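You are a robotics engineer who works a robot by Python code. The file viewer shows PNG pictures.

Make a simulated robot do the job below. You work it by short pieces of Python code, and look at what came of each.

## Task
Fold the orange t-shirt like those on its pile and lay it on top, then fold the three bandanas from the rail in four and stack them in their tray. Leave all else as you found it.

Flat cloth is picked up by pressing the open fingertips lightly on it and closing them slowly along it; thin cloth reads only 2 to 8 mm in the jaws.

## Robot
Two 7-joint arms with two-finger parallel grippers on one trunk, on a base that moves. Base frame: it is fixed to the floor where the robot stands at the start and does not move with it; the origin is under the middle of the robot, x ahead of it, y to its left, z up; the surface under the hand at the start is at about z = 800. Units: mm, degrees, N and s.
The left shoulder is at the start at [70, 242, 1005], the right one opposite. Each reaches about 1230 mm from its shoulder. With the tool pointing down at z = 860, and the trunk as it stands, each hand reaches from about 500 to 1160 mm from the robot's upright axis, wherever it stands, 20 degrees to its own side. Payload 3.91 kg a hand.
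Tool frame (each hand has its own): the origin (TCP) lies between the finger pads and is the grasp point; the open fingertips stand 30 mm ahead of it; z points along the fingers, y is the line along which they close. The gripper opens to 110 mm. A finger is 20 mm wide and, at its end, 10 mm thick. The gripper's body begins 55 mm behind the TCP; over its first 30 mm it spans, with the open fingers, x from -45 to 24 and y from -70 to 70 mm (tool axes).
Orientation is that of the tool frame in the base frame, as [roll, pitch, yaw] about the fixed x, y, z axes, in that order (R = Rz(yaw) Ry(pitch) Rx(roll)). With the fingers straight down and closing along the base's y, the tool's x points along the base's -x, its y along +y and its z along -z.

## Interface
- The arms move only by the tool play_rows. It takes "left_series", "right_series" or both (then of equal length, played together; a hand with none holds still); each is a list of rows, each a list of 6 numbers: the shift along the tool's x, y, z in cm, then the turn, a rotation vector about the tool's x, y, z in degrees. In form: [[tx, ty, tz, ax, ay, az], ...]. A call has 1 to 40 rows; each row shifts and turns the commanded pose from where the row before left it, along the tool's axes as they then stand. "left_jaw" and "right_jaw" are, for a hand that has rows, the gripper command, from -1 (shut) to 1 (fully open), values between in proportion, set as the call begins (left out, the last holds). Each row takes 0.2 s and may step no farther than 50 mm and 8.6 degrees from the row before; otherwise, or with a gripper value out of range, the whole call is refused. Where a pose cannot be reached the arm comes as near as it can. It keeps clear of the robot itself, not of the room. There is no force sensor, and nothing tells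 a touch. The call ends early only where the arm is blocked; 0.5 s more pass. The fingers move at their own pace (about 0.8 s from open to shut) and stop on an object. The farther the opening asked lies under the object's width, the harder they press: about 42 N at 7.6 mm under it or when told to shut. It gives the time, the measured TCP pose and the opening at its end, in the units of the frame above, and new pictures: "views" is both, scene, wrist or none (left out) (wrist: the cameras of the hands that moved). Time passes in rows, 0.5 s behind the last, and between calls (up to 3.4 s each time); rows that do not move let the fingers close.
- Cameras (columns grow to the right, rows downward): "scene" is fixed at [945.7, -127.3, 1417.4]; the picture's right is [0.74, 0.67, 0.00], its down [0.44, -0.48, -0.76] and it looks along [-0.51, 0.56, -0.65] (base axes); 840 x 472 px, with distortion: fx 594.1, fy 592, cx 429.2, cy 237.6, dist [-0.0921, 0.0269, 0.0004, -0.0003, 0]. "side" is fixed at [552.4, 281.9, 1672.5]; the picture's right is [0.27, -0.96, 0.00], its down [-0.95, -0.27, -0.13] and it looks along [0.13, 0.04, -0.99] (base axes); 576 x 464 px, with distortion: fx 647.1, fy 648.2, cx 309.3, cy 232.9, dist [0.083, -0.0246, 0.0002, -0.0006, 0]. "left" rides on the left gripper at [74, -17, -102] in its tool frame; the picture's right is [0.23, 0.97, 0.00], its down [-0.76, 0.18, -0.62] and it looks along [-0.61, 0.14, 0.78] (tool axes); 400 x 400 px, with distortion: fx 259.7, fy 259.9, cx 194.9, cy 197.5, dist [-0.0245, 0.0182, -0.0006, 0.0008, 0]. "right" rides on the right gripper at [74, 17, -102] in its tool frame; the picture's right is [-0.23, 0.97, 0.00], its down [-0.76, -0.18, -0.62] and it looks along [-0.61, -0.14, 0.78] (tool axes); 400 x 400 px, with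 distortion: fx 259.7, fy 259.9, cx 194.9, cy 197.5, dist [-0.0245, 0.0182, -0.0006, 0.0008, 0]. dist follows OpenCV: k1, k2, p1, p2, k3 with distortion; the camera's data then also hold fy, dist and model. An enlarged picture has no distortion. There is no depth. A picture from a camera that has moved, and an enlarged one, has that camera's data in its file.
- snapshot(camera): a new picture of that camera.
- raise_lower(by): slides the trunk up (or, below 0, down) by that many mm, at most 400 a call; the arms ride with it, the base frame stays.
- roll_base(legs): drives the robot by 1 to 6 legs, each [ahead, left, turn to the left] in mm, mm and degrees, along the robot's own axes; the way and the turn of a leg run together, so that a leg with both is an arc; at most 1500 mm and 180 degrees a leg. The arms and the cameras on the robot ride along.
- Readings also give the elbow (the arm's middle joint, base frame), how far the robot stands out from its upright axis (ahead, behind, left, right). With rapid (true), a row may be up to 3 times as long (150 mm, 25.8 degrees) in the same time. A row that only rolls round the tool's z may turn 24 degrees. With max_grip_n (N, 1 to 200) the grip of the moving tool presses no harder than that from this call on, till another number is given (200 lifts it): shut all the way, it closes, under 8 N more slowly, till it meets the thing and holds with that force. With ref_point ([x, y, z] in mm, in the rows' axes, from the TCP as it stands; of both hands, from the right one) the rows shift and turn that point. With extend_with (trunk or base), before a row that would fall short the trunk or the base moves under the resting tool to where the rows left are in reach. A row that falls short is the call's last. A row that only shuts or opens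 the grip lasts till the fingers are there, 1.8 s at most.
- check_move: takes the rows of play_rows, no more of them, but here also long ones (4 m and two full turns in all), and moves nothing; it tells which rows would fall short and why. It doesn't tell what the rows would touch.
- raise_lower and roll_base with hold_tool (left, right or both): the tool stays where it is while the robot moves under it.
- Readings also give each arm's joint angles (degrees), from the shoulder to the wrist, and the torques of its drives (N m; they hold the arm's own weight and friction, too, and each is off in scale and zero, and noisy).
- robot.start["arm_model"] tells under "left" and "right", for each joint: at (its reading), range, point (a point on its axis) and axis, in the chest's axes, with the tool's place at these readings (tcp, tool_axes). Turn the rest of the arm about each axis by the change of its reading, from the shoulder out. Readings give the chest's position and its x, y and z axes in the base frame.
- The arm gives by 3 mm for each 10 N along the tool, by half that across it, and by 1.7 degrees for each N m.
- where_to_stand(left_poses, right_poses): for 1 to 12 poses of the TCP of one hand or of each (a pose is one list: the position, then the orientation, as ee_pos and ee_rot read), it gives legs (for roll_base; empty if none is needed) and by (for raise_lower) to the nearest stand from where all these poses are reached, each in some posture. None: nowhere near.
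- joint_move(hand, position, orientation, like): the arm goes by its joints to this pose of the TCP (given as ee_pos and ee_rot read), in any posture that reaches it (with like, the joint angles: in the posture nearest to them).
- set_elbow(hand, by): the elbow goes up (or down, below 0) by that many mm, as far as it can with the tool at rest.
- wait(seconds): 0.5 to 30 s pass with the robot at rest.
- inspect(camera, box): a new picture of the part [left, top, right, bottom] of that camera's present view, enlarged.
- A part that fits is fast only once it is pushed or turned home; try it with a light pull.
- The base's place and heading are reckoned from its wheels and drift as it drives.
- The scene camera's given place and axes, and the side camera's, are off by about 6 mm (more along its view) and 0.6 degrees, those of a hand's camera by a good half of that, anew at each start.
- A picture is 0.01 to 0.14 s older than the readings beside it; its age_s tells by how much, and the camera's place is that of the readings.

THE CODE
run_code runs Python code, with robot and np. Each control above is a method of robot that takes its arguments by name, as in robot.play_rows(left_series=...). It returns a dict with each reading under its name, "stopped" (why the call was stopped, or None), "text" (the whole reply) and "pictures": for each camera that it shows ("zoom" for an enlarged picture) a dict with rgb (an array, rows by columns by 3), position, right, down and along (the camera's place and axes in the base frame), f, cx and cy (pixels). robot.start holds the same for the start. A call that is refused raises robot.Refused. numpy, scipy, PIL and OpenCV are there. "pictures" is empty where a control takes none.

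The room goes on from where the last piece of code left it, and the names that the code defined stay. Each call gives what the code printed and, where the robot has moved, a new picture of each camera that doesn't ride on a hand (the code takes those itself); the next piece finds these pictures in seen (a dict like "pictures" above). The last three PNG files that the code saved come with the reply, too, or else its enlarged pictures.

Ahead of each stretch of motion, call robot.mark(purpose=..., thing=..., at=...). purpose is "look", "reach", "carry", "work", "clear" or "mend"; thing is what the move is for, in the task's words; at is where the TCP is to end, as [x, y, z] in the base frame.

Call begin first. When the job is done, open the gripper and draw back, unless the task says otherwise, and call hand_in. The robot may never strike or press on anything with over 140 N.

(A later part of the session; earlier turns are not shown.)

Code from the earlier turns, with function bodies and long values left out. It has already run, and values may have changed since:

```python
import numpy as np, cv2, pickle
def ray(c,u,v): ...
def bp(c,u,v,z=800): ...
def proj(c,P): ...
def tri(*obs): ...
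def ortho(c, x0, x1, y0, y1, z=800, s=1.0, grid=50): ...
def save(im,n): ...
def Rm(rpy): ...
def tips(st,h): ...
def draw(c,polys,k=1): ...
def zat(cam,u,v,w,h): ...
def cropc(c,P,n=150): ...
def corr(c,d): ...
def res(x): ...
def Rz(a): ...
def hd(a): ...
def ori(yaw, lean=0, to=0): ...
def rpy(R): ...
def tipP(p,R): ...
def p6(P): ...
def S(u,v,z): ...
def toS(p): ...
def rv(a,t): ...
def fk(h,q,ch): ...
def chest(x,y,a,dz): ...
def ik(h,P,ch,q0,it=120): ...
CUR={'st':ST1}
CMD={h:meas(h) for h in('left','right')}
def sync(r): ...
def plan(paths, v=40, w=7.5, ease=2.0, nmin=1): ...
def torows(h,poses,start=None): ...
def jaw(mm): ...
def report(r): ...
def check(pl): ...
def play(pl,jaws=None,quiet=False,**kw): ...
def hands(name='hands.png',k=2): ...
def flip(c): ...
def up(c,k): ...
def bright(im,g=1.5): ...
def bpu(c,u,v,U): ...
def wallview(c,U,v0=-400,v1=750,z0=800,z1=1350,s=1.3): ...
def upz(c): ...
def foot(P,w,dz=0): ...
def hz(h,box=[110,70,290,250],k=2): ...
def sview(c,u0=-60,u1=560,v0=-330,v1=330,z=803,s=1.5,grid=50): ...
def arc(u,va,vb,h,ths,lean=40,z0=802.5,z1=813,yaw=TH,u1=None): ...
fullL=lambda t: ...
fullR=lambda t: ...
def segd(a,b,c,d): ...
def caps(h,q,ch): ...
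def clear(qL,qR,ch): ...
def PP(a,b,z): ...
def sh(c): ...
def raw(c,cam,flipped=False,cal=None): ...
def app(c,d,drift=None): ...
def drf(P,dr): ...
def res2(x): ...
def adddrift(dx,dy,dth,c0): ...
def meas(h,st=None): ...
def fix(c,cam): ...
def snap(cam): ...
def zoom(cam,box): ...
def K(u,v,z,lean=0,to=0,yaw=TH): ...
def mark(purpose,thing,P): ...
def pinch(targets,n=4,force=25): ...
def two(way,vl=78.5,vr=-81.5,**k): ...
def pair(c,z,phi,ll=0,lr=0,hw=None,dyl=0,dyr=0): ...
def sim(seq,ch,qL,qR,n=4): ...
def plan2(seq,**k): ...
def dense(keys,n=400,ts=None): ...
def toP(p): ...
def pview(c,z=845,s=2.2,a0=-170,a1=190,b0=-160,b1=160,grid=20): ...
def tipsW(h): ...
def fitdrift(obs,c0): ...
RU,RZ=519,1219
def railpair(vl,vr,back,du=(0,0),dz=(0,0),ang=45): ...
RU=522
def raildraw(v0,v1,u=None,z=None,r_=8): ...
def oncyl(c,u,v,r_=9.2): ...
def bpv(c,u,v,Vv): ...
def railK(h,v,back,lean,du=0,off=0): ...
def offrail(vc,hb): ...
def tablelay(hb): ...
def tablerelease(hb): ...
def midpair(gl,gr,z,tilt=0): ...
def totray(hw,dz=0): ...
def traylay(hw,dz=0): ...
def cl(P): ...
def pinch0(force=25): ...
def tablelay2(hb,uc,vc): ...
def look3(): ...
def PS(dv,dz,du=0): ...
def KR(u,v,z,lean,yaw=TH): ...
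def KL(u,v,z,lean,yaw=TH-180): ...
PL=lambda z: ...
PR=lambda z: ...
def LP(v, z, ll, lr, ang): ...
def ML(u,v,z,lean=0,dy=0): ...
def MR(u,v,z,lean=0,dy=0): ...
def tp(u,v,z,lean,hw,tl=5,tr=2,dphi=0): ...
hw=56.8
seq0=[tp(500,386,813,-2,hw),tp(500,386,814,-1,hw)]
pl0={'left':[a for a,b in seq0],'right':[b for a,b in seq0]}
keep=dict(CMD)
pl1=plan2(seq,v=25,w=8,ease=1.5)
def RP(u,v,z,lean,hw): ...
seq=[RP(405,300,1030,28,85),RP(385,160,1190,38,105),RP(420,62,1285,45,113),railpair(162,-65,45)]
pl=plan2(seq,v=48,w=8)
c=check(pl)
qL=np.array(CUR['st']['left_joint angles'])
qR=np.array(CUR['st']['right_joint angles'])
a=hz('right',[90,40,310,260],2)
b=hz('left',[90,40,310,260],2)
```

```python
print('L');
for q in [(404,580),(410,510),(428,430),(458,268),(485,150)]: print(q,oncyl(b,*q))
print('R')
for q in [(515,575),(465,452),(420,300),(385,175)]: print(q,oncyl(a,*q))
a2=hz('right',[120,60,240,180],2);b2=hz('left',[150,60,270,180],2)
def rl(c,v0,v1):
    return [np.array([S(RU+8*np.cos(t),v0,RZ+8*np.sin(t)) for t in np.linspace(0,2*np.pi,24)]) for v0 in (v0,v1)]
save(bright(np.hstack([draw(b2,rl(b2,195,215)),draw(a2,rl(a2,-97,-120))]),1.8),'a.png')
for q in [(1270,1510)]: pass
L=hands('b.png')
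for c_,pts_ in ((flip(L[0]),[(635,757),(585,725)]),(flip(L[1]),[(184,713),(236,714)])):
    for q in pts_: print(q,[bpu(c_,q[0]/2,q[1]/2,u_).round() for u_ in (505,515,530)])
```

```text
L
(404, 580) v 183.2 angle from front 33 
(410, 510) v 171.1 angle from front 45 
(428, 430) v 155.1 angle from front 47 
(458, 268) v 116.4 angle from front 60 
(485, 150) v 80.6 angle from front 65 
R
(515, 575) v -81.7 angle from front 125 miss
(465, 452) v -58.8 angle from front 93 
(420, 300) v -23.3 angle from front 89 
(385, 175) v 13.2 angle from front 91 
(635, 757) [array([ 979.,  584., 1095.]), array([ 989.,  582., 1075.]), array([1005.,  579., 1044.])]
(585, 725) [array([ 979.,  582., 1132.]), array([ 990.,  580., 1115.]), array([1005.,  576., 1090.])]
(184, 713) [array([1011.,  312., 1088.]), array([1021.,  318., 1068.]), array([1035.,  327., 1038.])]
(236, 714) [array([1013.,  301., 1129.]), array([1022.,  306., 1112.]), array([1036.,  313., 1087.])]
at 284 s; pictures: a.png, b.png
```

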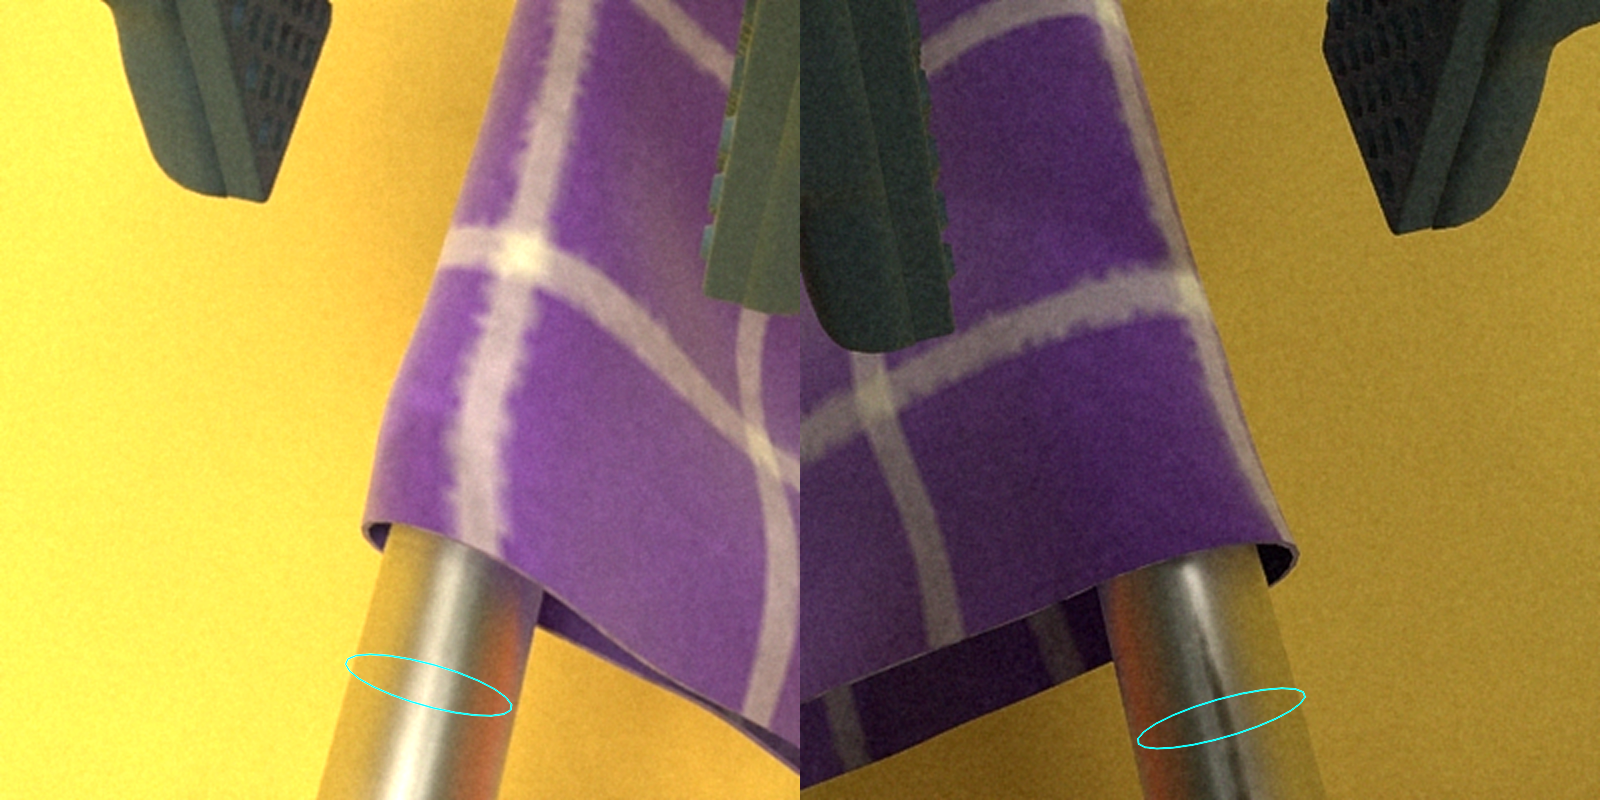

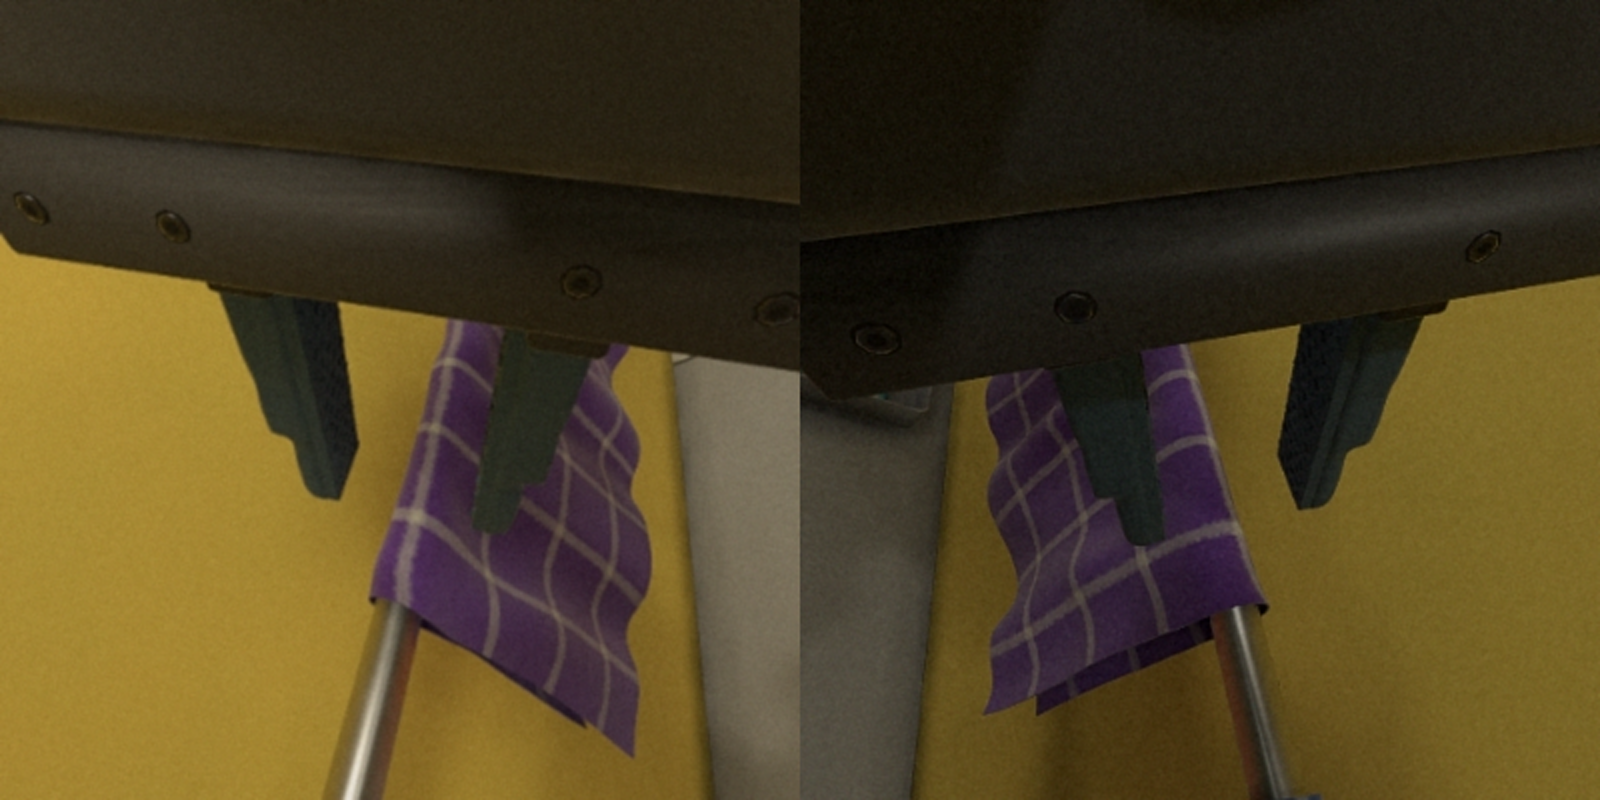

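```python
VL,VR=162.5,-64.5
def RK(bl,br,ol=0,orr=0,lean=45): return railK('left',VL,bl,lean,0,ol),railK('right',VR,br,lean,0,orr)
play(plan2([RK(20,22,0.5,0.5),RK(-3,5,1.5,2.0)],v=14,ease=1.5),{'left':27,'right':27})
def raillook():
    global a,b
    a=hz('right',[120,70,260,210],2);b=hz('left',[130,70,270,210],2)
    save(bright(np.hstack([b['rgb'],a['rgb']]),1.9),'a.png')
raillook()
for h in('left','right'):
    p,R=meas(h);t=toS(p+30*R[:,2]);d=t[[0,2]]-[RU,RZ];print(h,'back',round((-d[0]+d[1])/2**.5,1),'off',round((d[0]+d[1])/2**.5,1),'v',t[1].round(1))
```

```text
t 286.6 stopped None
  left tip [1003.8  553.3 1217.4] err [ 0.9  0.2 -0.5] 0.4 w 26.5 q [ 91.  15. -90.  89.  53. -63. -30.] elb [442.0, 855.0, 1380.0]
  right tip [1025.5  326.6 1223.8] err [ 1.  -0.4 -0.2] 0.2 w 26.9 q [ 88.  62. -86. 115.  46. -82. -12.] elb [767.0, -176.0, 1365.0]
left back -3.9 off 1.7 v 162.7
right back 4.2 off 2.6 v -65.0
at 287 s; pictures: scene, side, a.png
```

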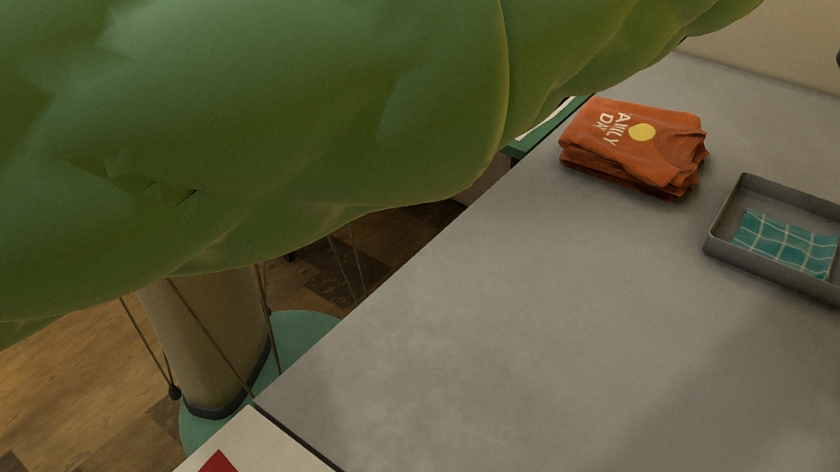

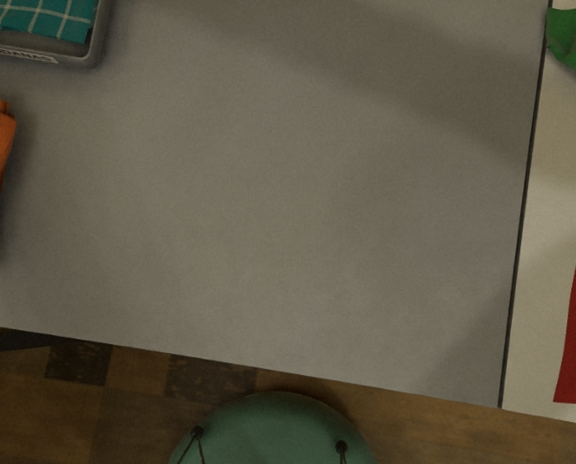

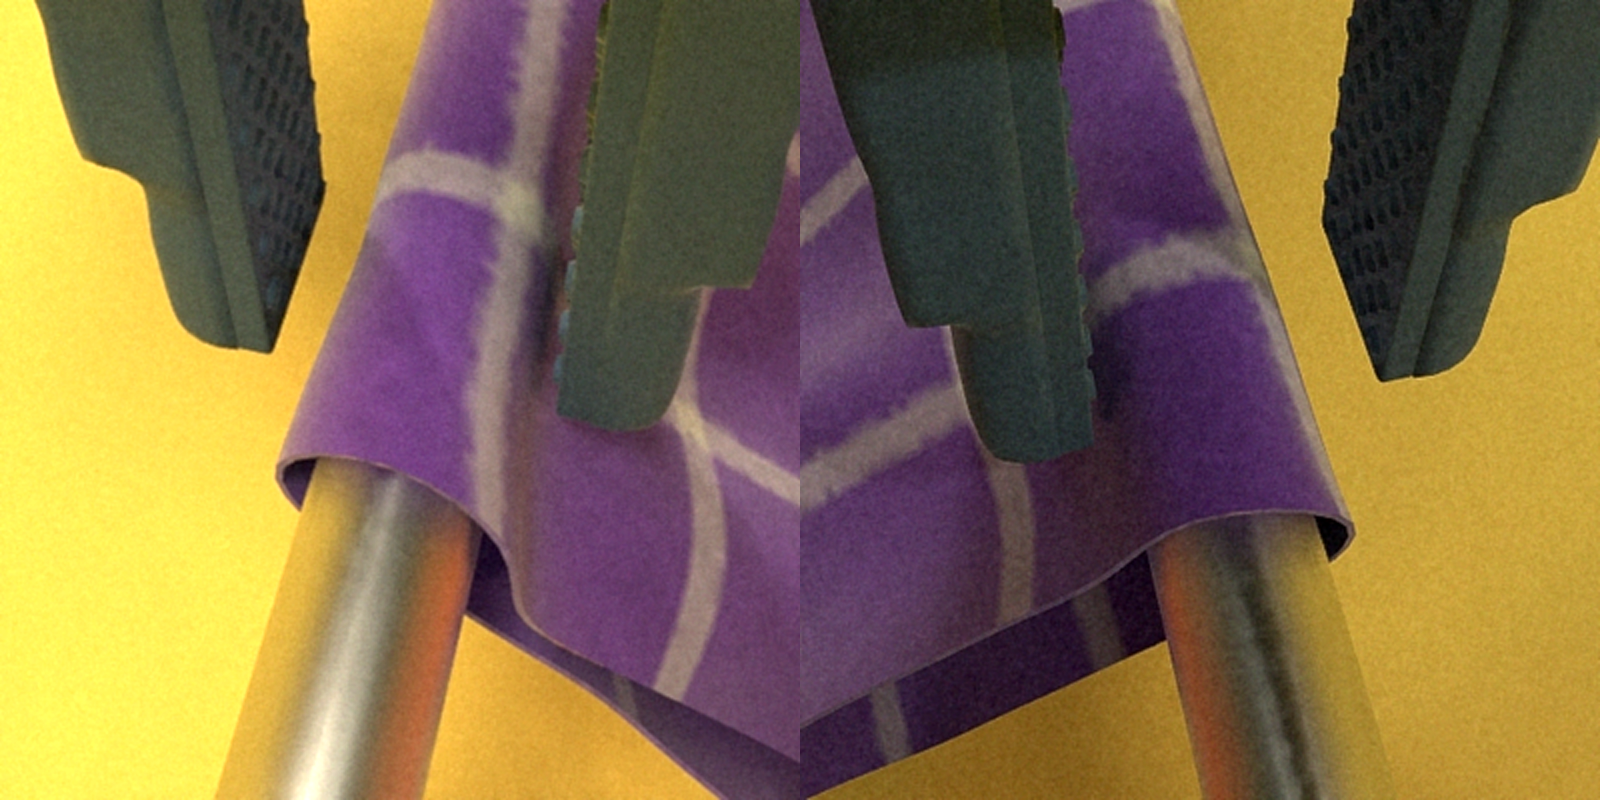

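```python
for q in [(488,500),(495,400),(505,300),(520,200),(540,50)]: print('L',q,oncyl(b,*q))
for q in [(525,470),(480,360),(440,250),(385,80)]: print('R',q,oncyl(a,*q))
```

```text
L (488, 500) v 183.5 angle from front -23 
L (495, 400) v 175.2 angle from front -8 
L (505, 300) v 165.8 angle from front 2 
L (520, 200) v 155.1 angle from front 7 
L (540, 50) v 137.1 angle from front 18 
R (525, 470) v -80.3 angle from front 123 miss
R (480, 360) v -69.1 angle from front 112 
R (440, 250) v -56.9 angle from front 100 
R (385, 80) v -34.5 angle from front 96
at 287 s; pictures: none, as the robot has not moved
```

```python
play(plan2([RK(-4.5,-11,1.0,3.8)],v=7,ease=1),quiet=True)
raillook()
def railerr():
    for h in('left','right'):
        p,R=meas(h);t=toS(p+30*R[:,2]);d=t[[0,2]]-[RU,RZ];print(h,'back',round((-d[0]+d[1])/2**.5,1),'off',round((d[0]+d[1])/2**.5,1),'v',t[1].round(1),'w',CUR['st'][h+'_gripper_width'])
railerr()
```

```text
left back -5.2 off 0.8 v 162.1 w 26.5
right back -12.6 off 3.8 v -65.1 w 27.3
at 290 s; pictures: scene, side, a.png
```

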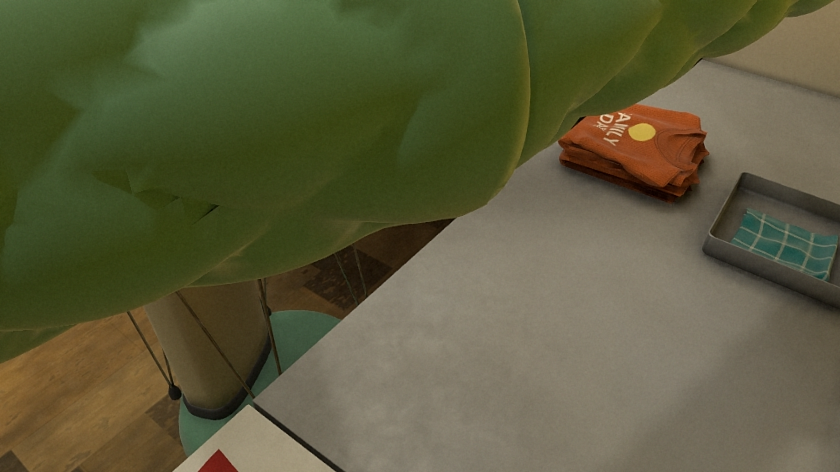

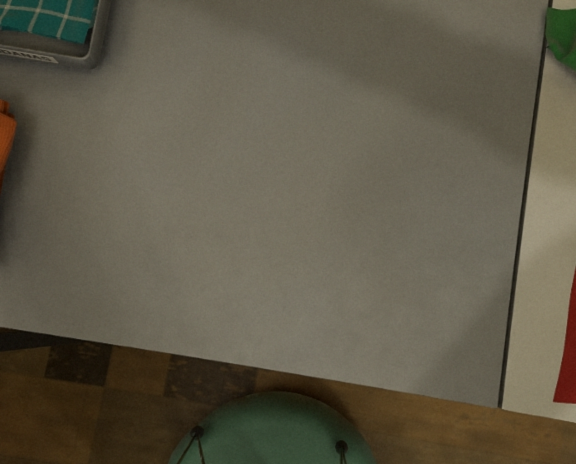

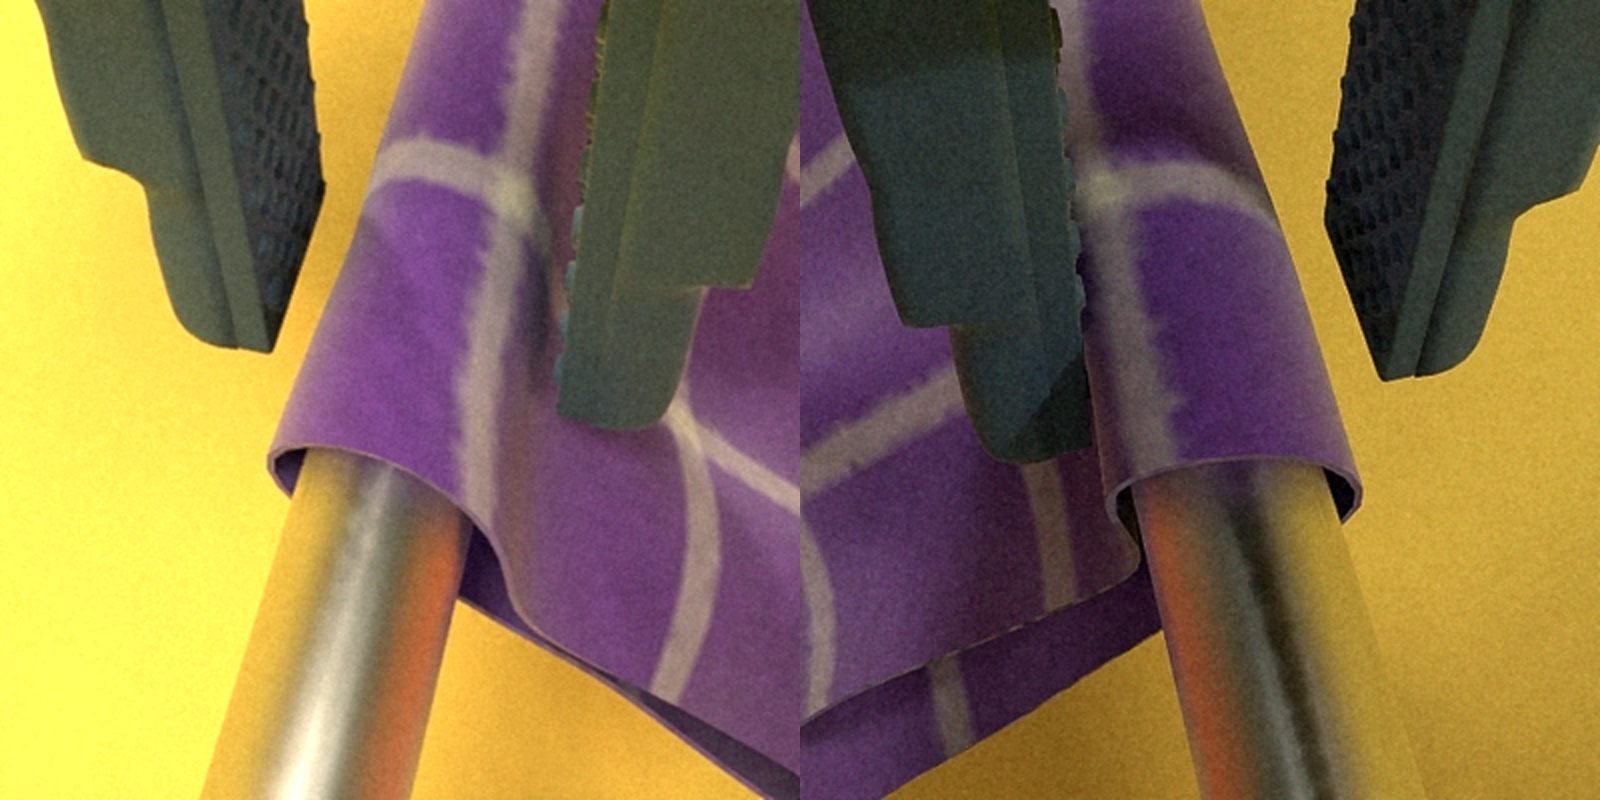

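```python
for q in [(482,400),(495,300),(512,190)]: print('L',q,oncyl(b,*q))
for q in [(348,420),(322,300),(303,190)]: print('R',q,oncyl(a,*q))
seq=[RK(-4.5,-11,1.0,3.8),RK(-4.5,-11,0.5,2),RK(-4.5,-11,0,0),RK(-4.5,-11,0,0)]
play({'left':[x for x,y in seq],'right':[y for x,y in seq]},{'left':0,'right':0},max_grip_n=10,quiet=True)
raillook();railerr()
```

```text
L (482, 400) v 176.3 angle from front -7 
L (495, 300) v 166.8 angle from front 0 
L (512, 190) v 155.1 angle from front 7 
R (348, 420) v -81.6 angle from front 2 
R (322, 300) v -70.4 angle from front 4 
R (303, 190) v -59.2 angle from front 9 
left back -5.2 off -0.4 v 162.2 w 17.9
right back -12.6 off -0.3 v -65.0 w 19.1
at 292 s; pictures: scene, side, a.png
```

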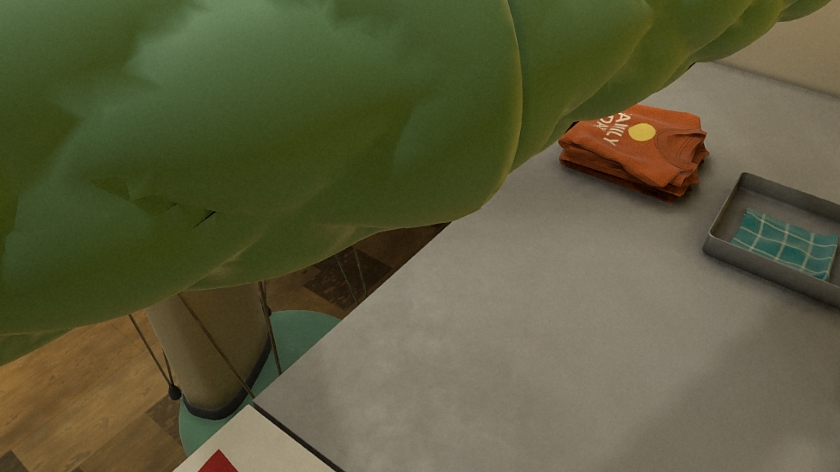

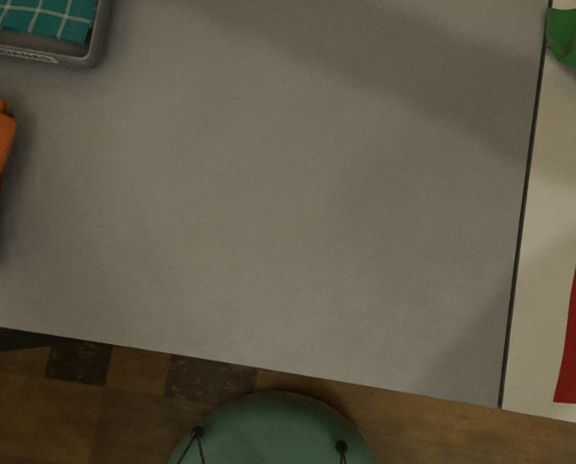

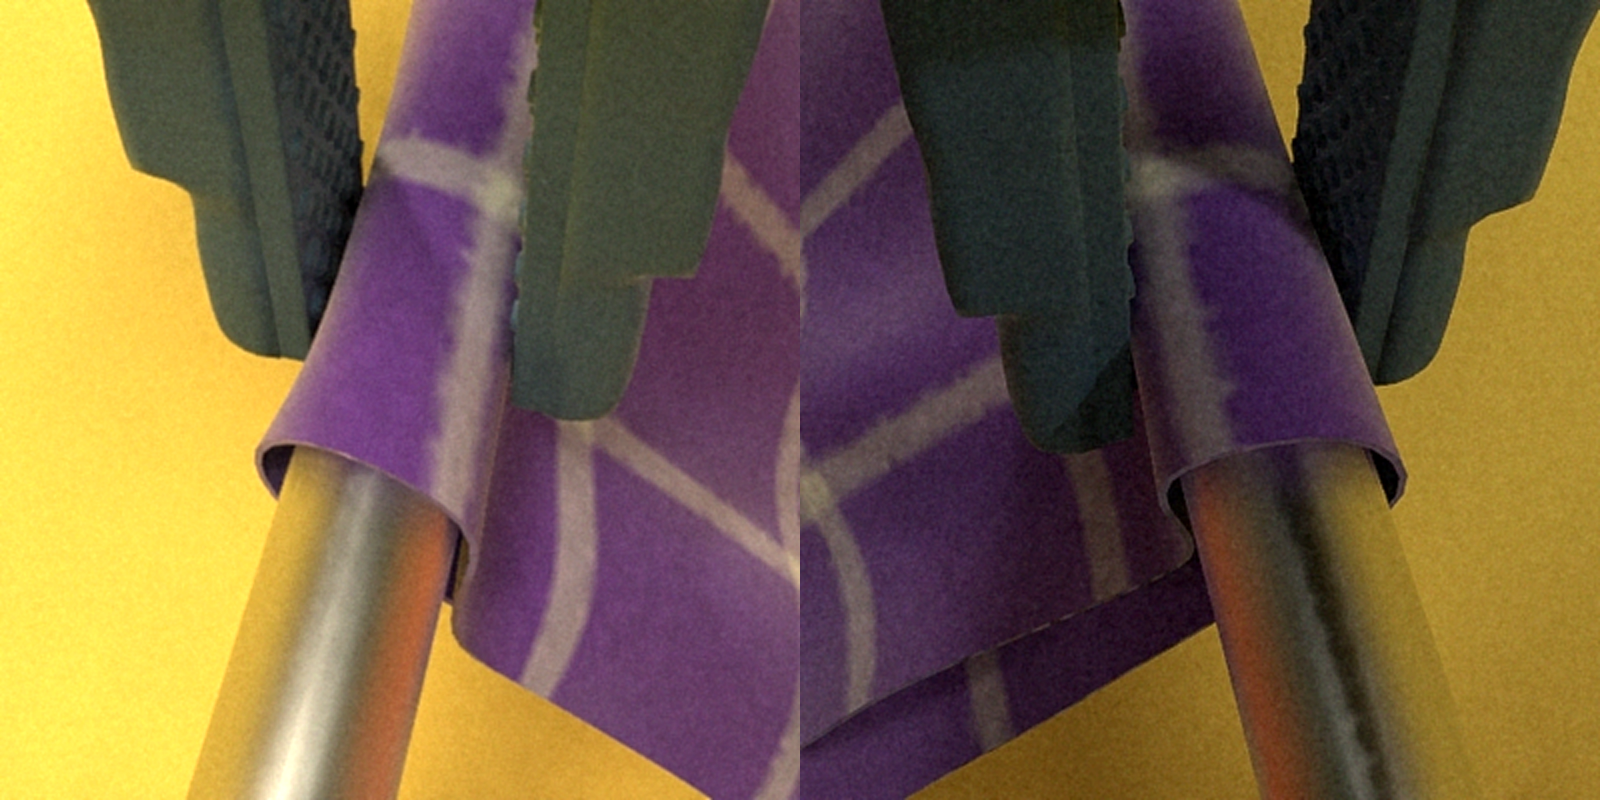

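```python
seq=[RK(l,r) for l,r in zip((-4,-3,-1,2,3.5,4.5,5.5),(-8.5,-5,-1,2,3.5,4.5,5.5))]
play({'left':[x for x,y in seq],'right':[y for x,y in seq]},quiet=True)
raillook();railerr()
```

```text
left back 9.4 off 0.0 v 161.6 w 8.2
right back 11.4 off 2.7 v -64.6 w 2.0
at 295 s; pictures: scene, side, a.png
```

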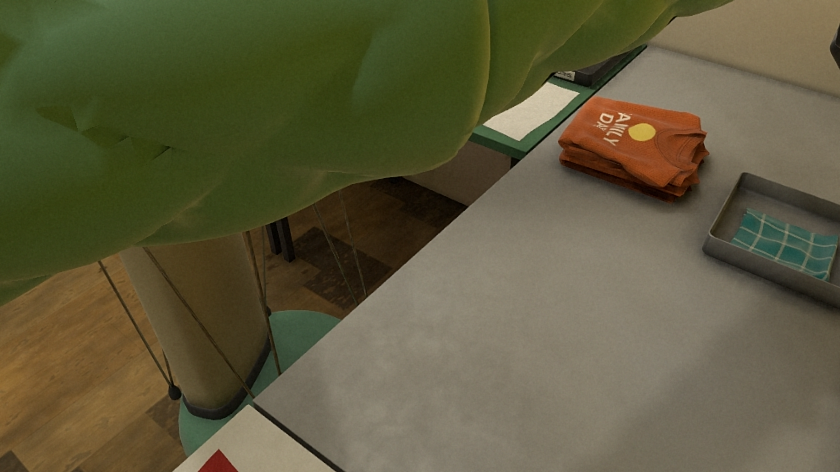

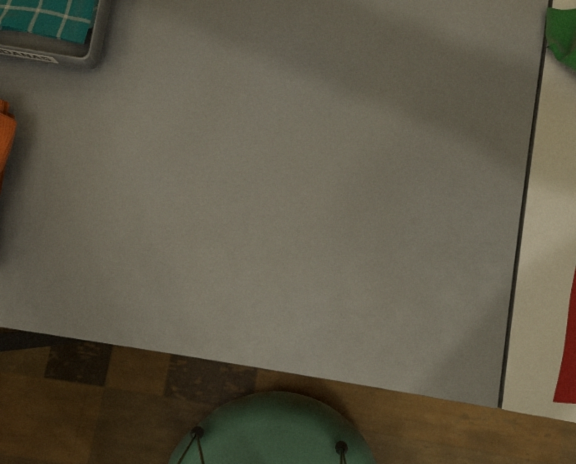

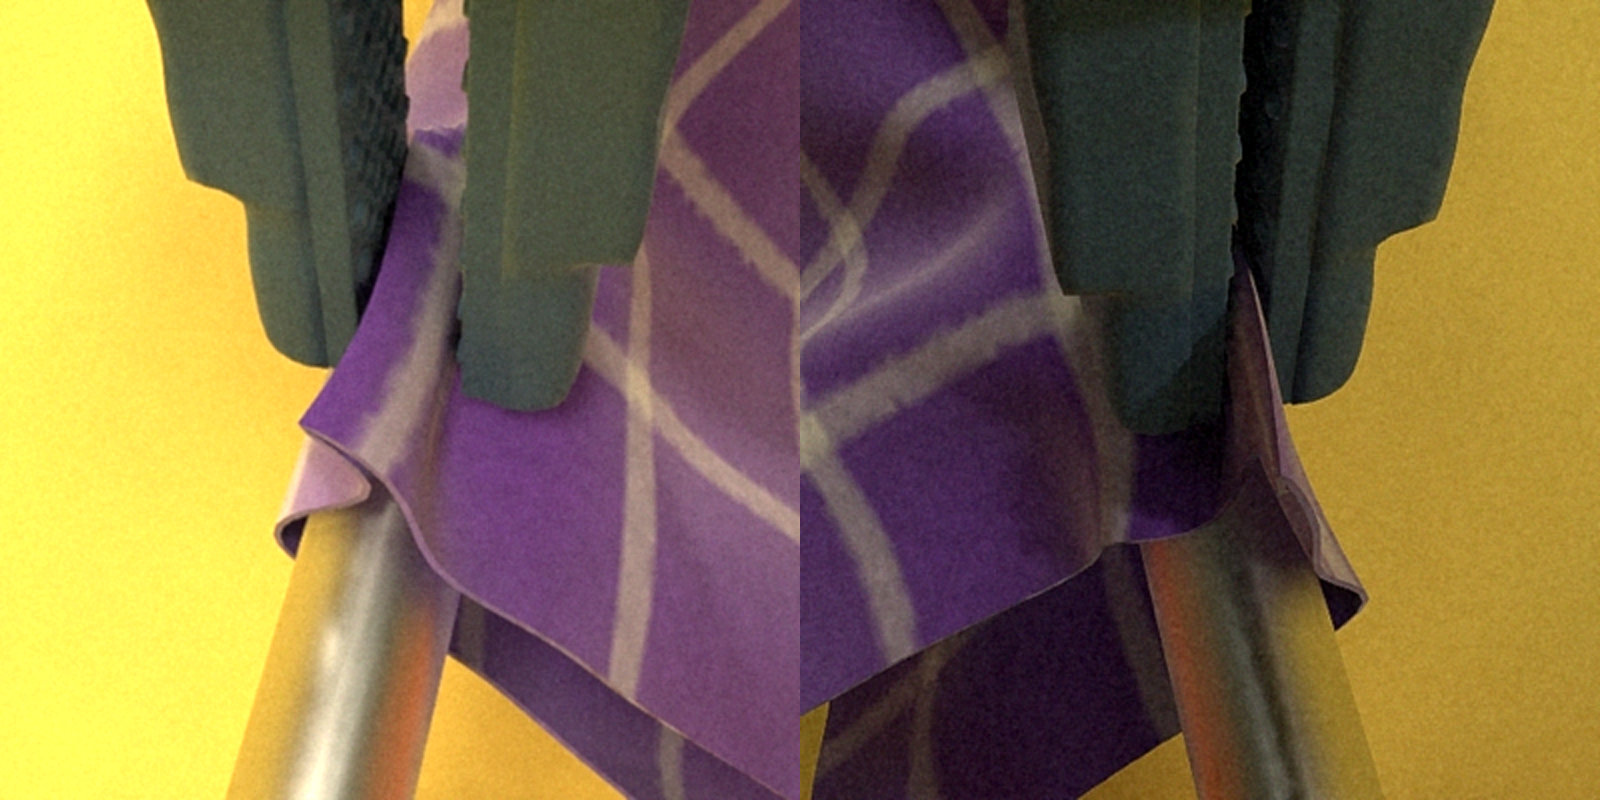

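```python
seq=[RK(6.2,7.5),RK(6.8,9)]
play({'left':[x for x,y in seq],'right':[y for x,y in seq]},{'left':0,'right':0},max_grip_n=25,quiet=True)
raillook();railerr()
```

```text
left back 10.5 off 6.1 v 161.9 w 2.0
right back 11.5 off 3.2 v -64.6 w 2.3
at 299 s; pictures: scene, side, a.png
```

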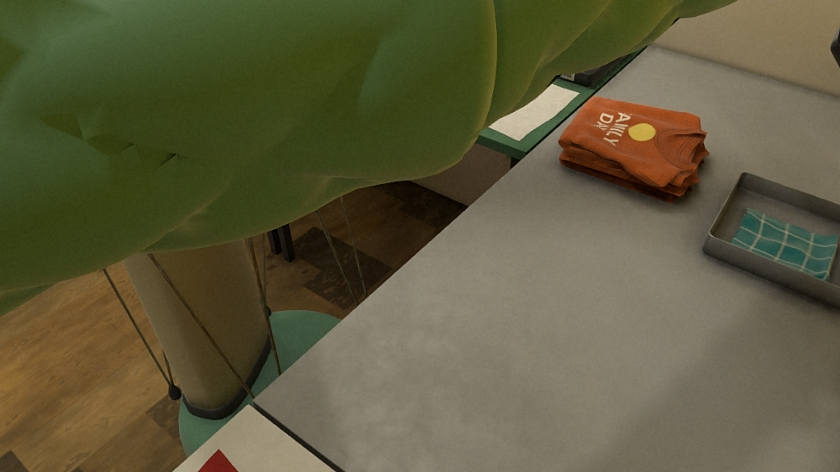

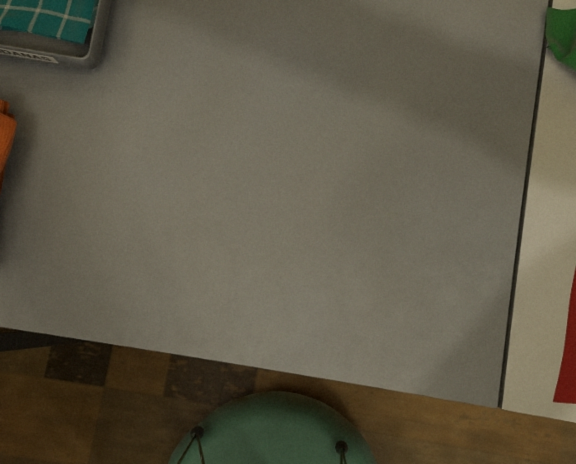

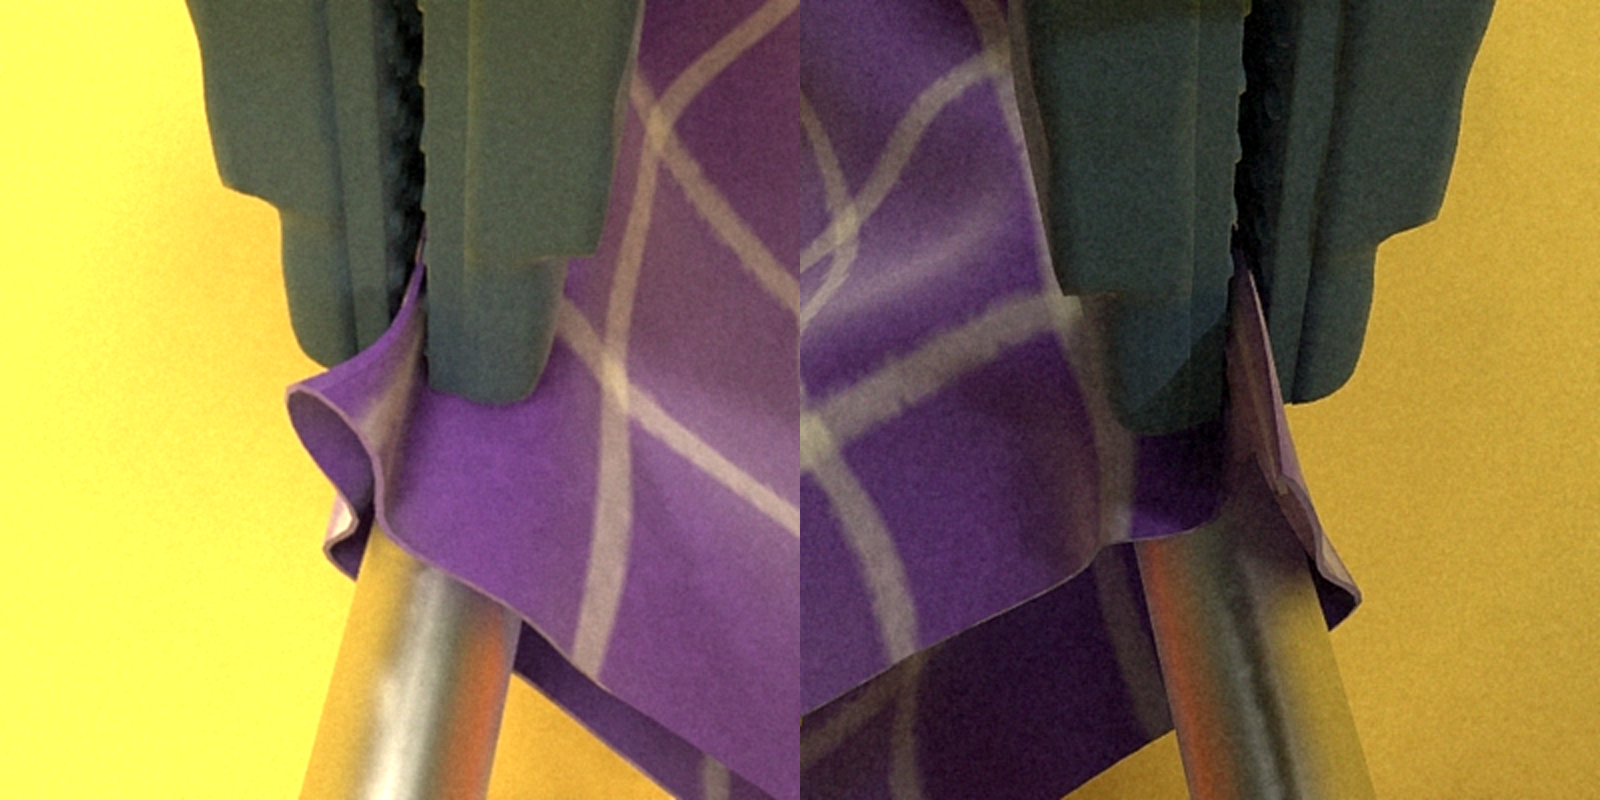

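```python
def AP(u,v,z,lean,hw,dr=0):
    # hands along v, leaning toward the robot; the right tips dr farther along the tool
    L,R=tp(u,v,z,lean,hw,0,0);return L,(R[0]+dr*R[1][:,2],R[1])
vc=49;hb=114.3;DR=7
seq=[AP(497,vc,1252,45,113.6,2),AP(440,vc,1275,42,114,5),AP(375,vc,1235,35,hb,DR),AP(368,vc,1080,24,hb,DR),AP(385,vc,938,22,hb,DR)]
lay=[AP(378,vc,921,25,hb,DR),AP(345,vc,907,30,hb,DR),AP(300,vc,872,35,hb,DR),AP(258,vc,832,40,hb,DR),AP(236,vc,817,40,hb,DR)]
c=check(plan2(seq+lay,v=45,w=8))
if 'every row' in c['text']:
    mark('carry','purple bandana',lay[-1][0])
    play(plan2(seq,v=42,w=8,ease=2.5))
    a=hz('right',[90,20,350,280],2);b=hz('left',[50,20,310,280],2)
    save(bright(np.hstack([b['rgb'],a['rgb']]),1.8),'a.png')
    z1=up(zoom('scene',[620,170,840,420]),1.6);save(bright(z1['rgb'],1.8),'b.png')
```

```text
18 rows: every row is in reach
t 303.4 stopped None
  left tip [864.3 537.5 936.7] err [ 0.4 -0.  -1.3] 0.4 w 2.0 q [  79.   18. -100.   94.   57.  -66.  -28.] elb [413.0, 868.0, 1262.0]
  right tip [895.  310.3 930.8] err [ 1.7 -0.4 -0.7] 0.2 w 2.0 q [ 72.  60. -95. 116.  49. -73.  -2.] elb [759.0, -172.0, 1277.0]
at 304 s; pictures: scene, side, a.png, b.png
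```

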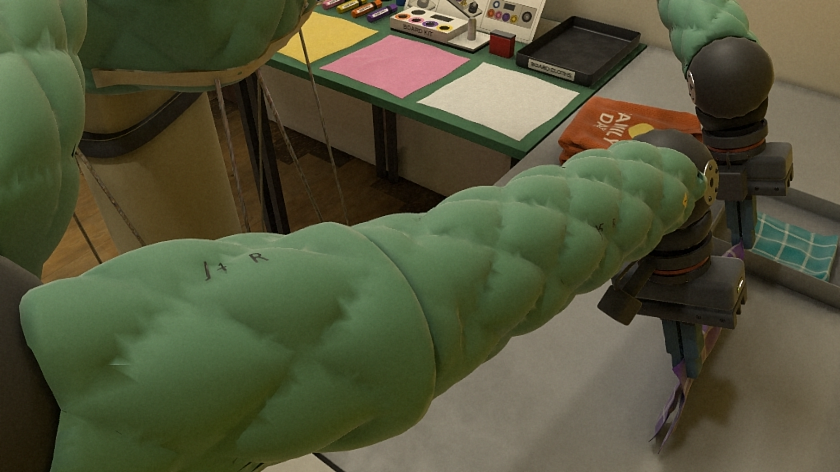

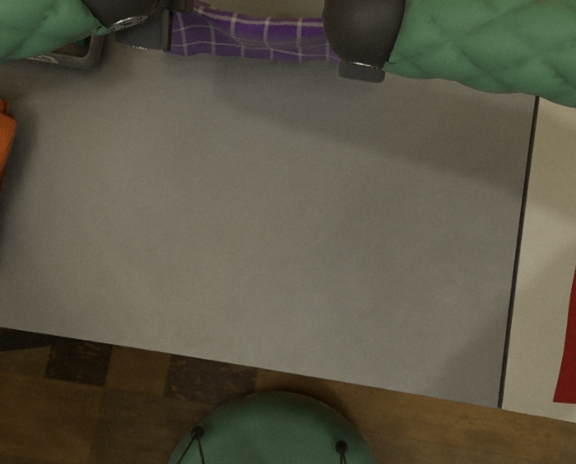

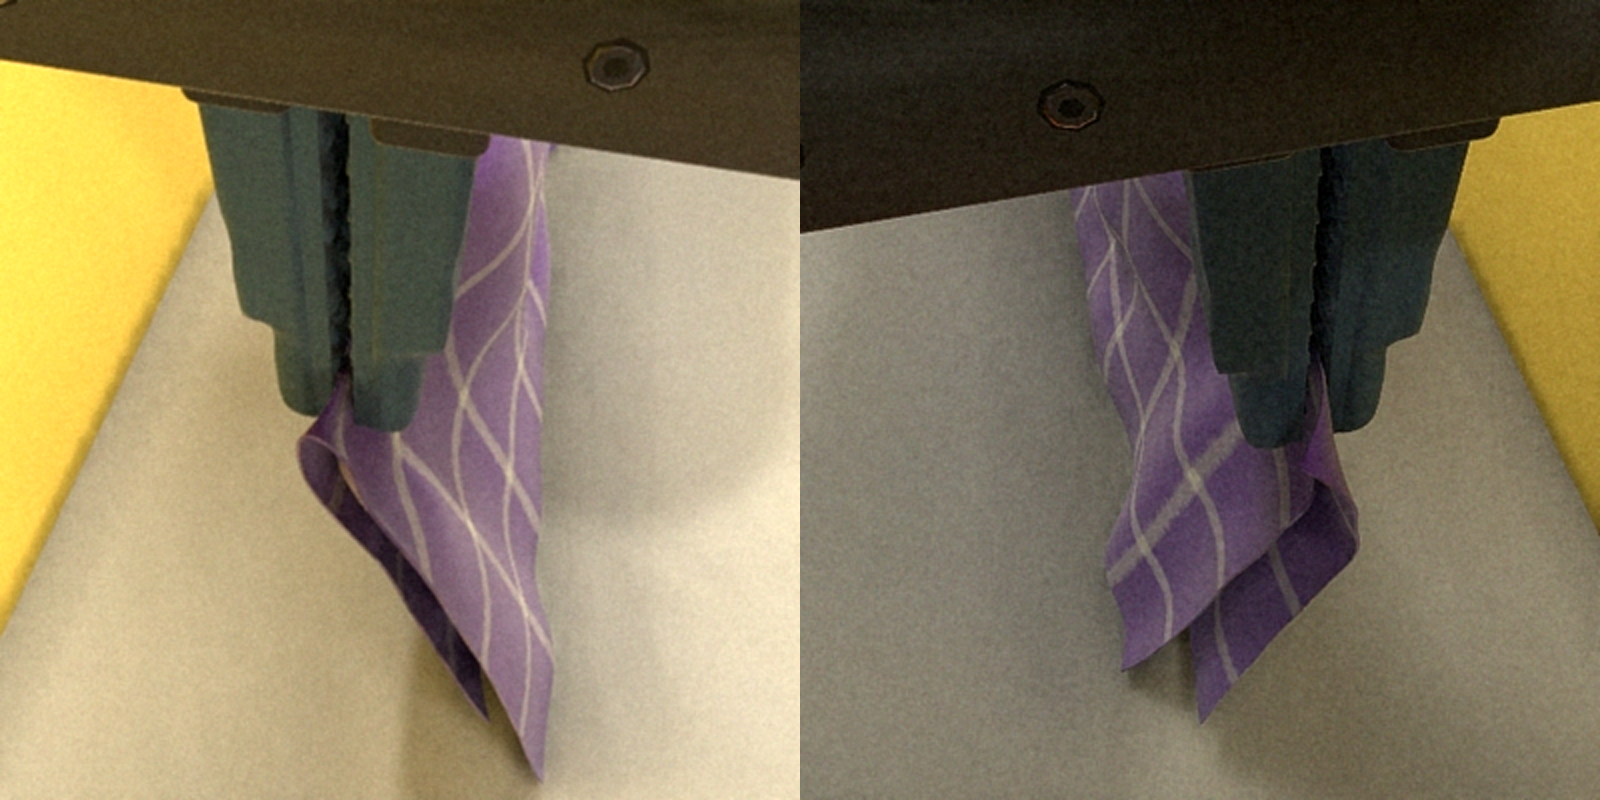

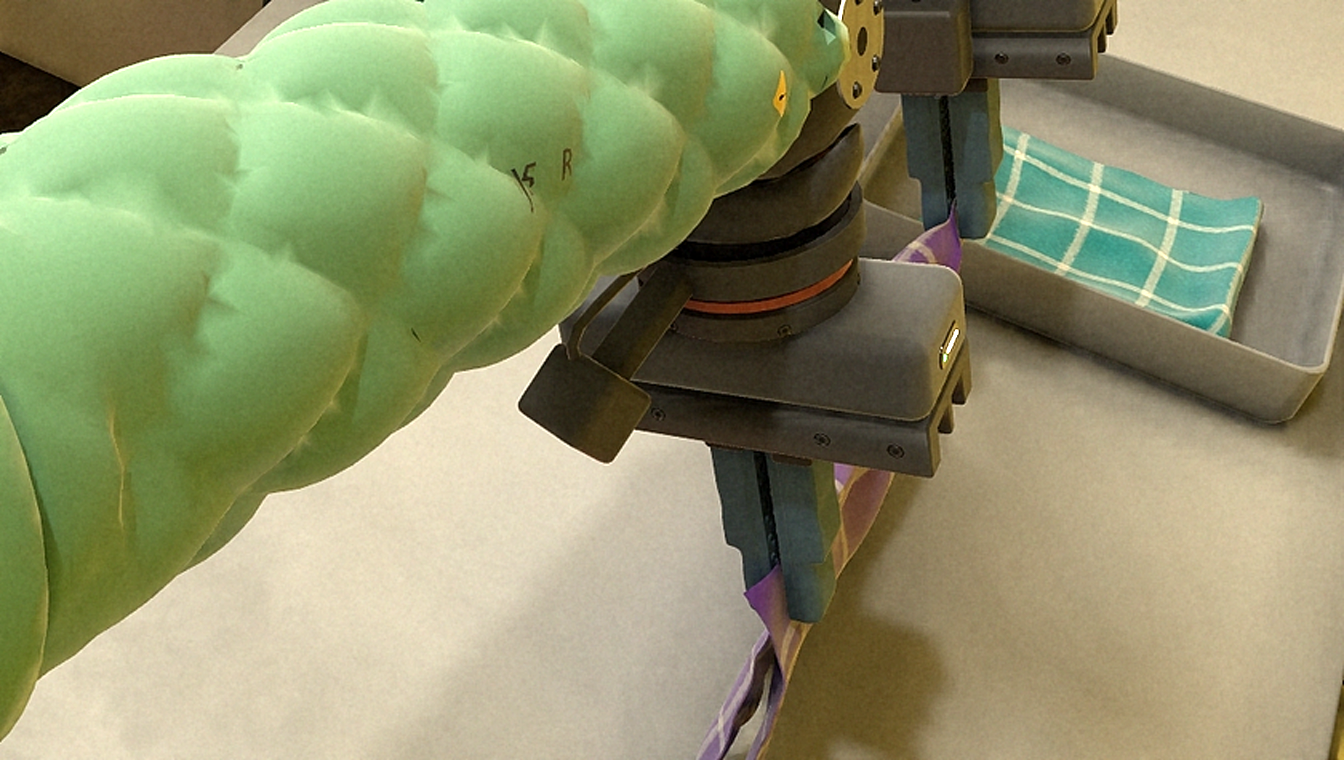

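```python
z1=up(zoom('scene',[630,370,720,470]),1.5);z2=up(zoom('side',[150,0,350,80]),2)
save(bright(z1['rgb'],1.8),'a.png');save(bright(z2['rgb'],1.8),'b.png')
```

```text
at 304 s; pictures: a.png, b.png
```

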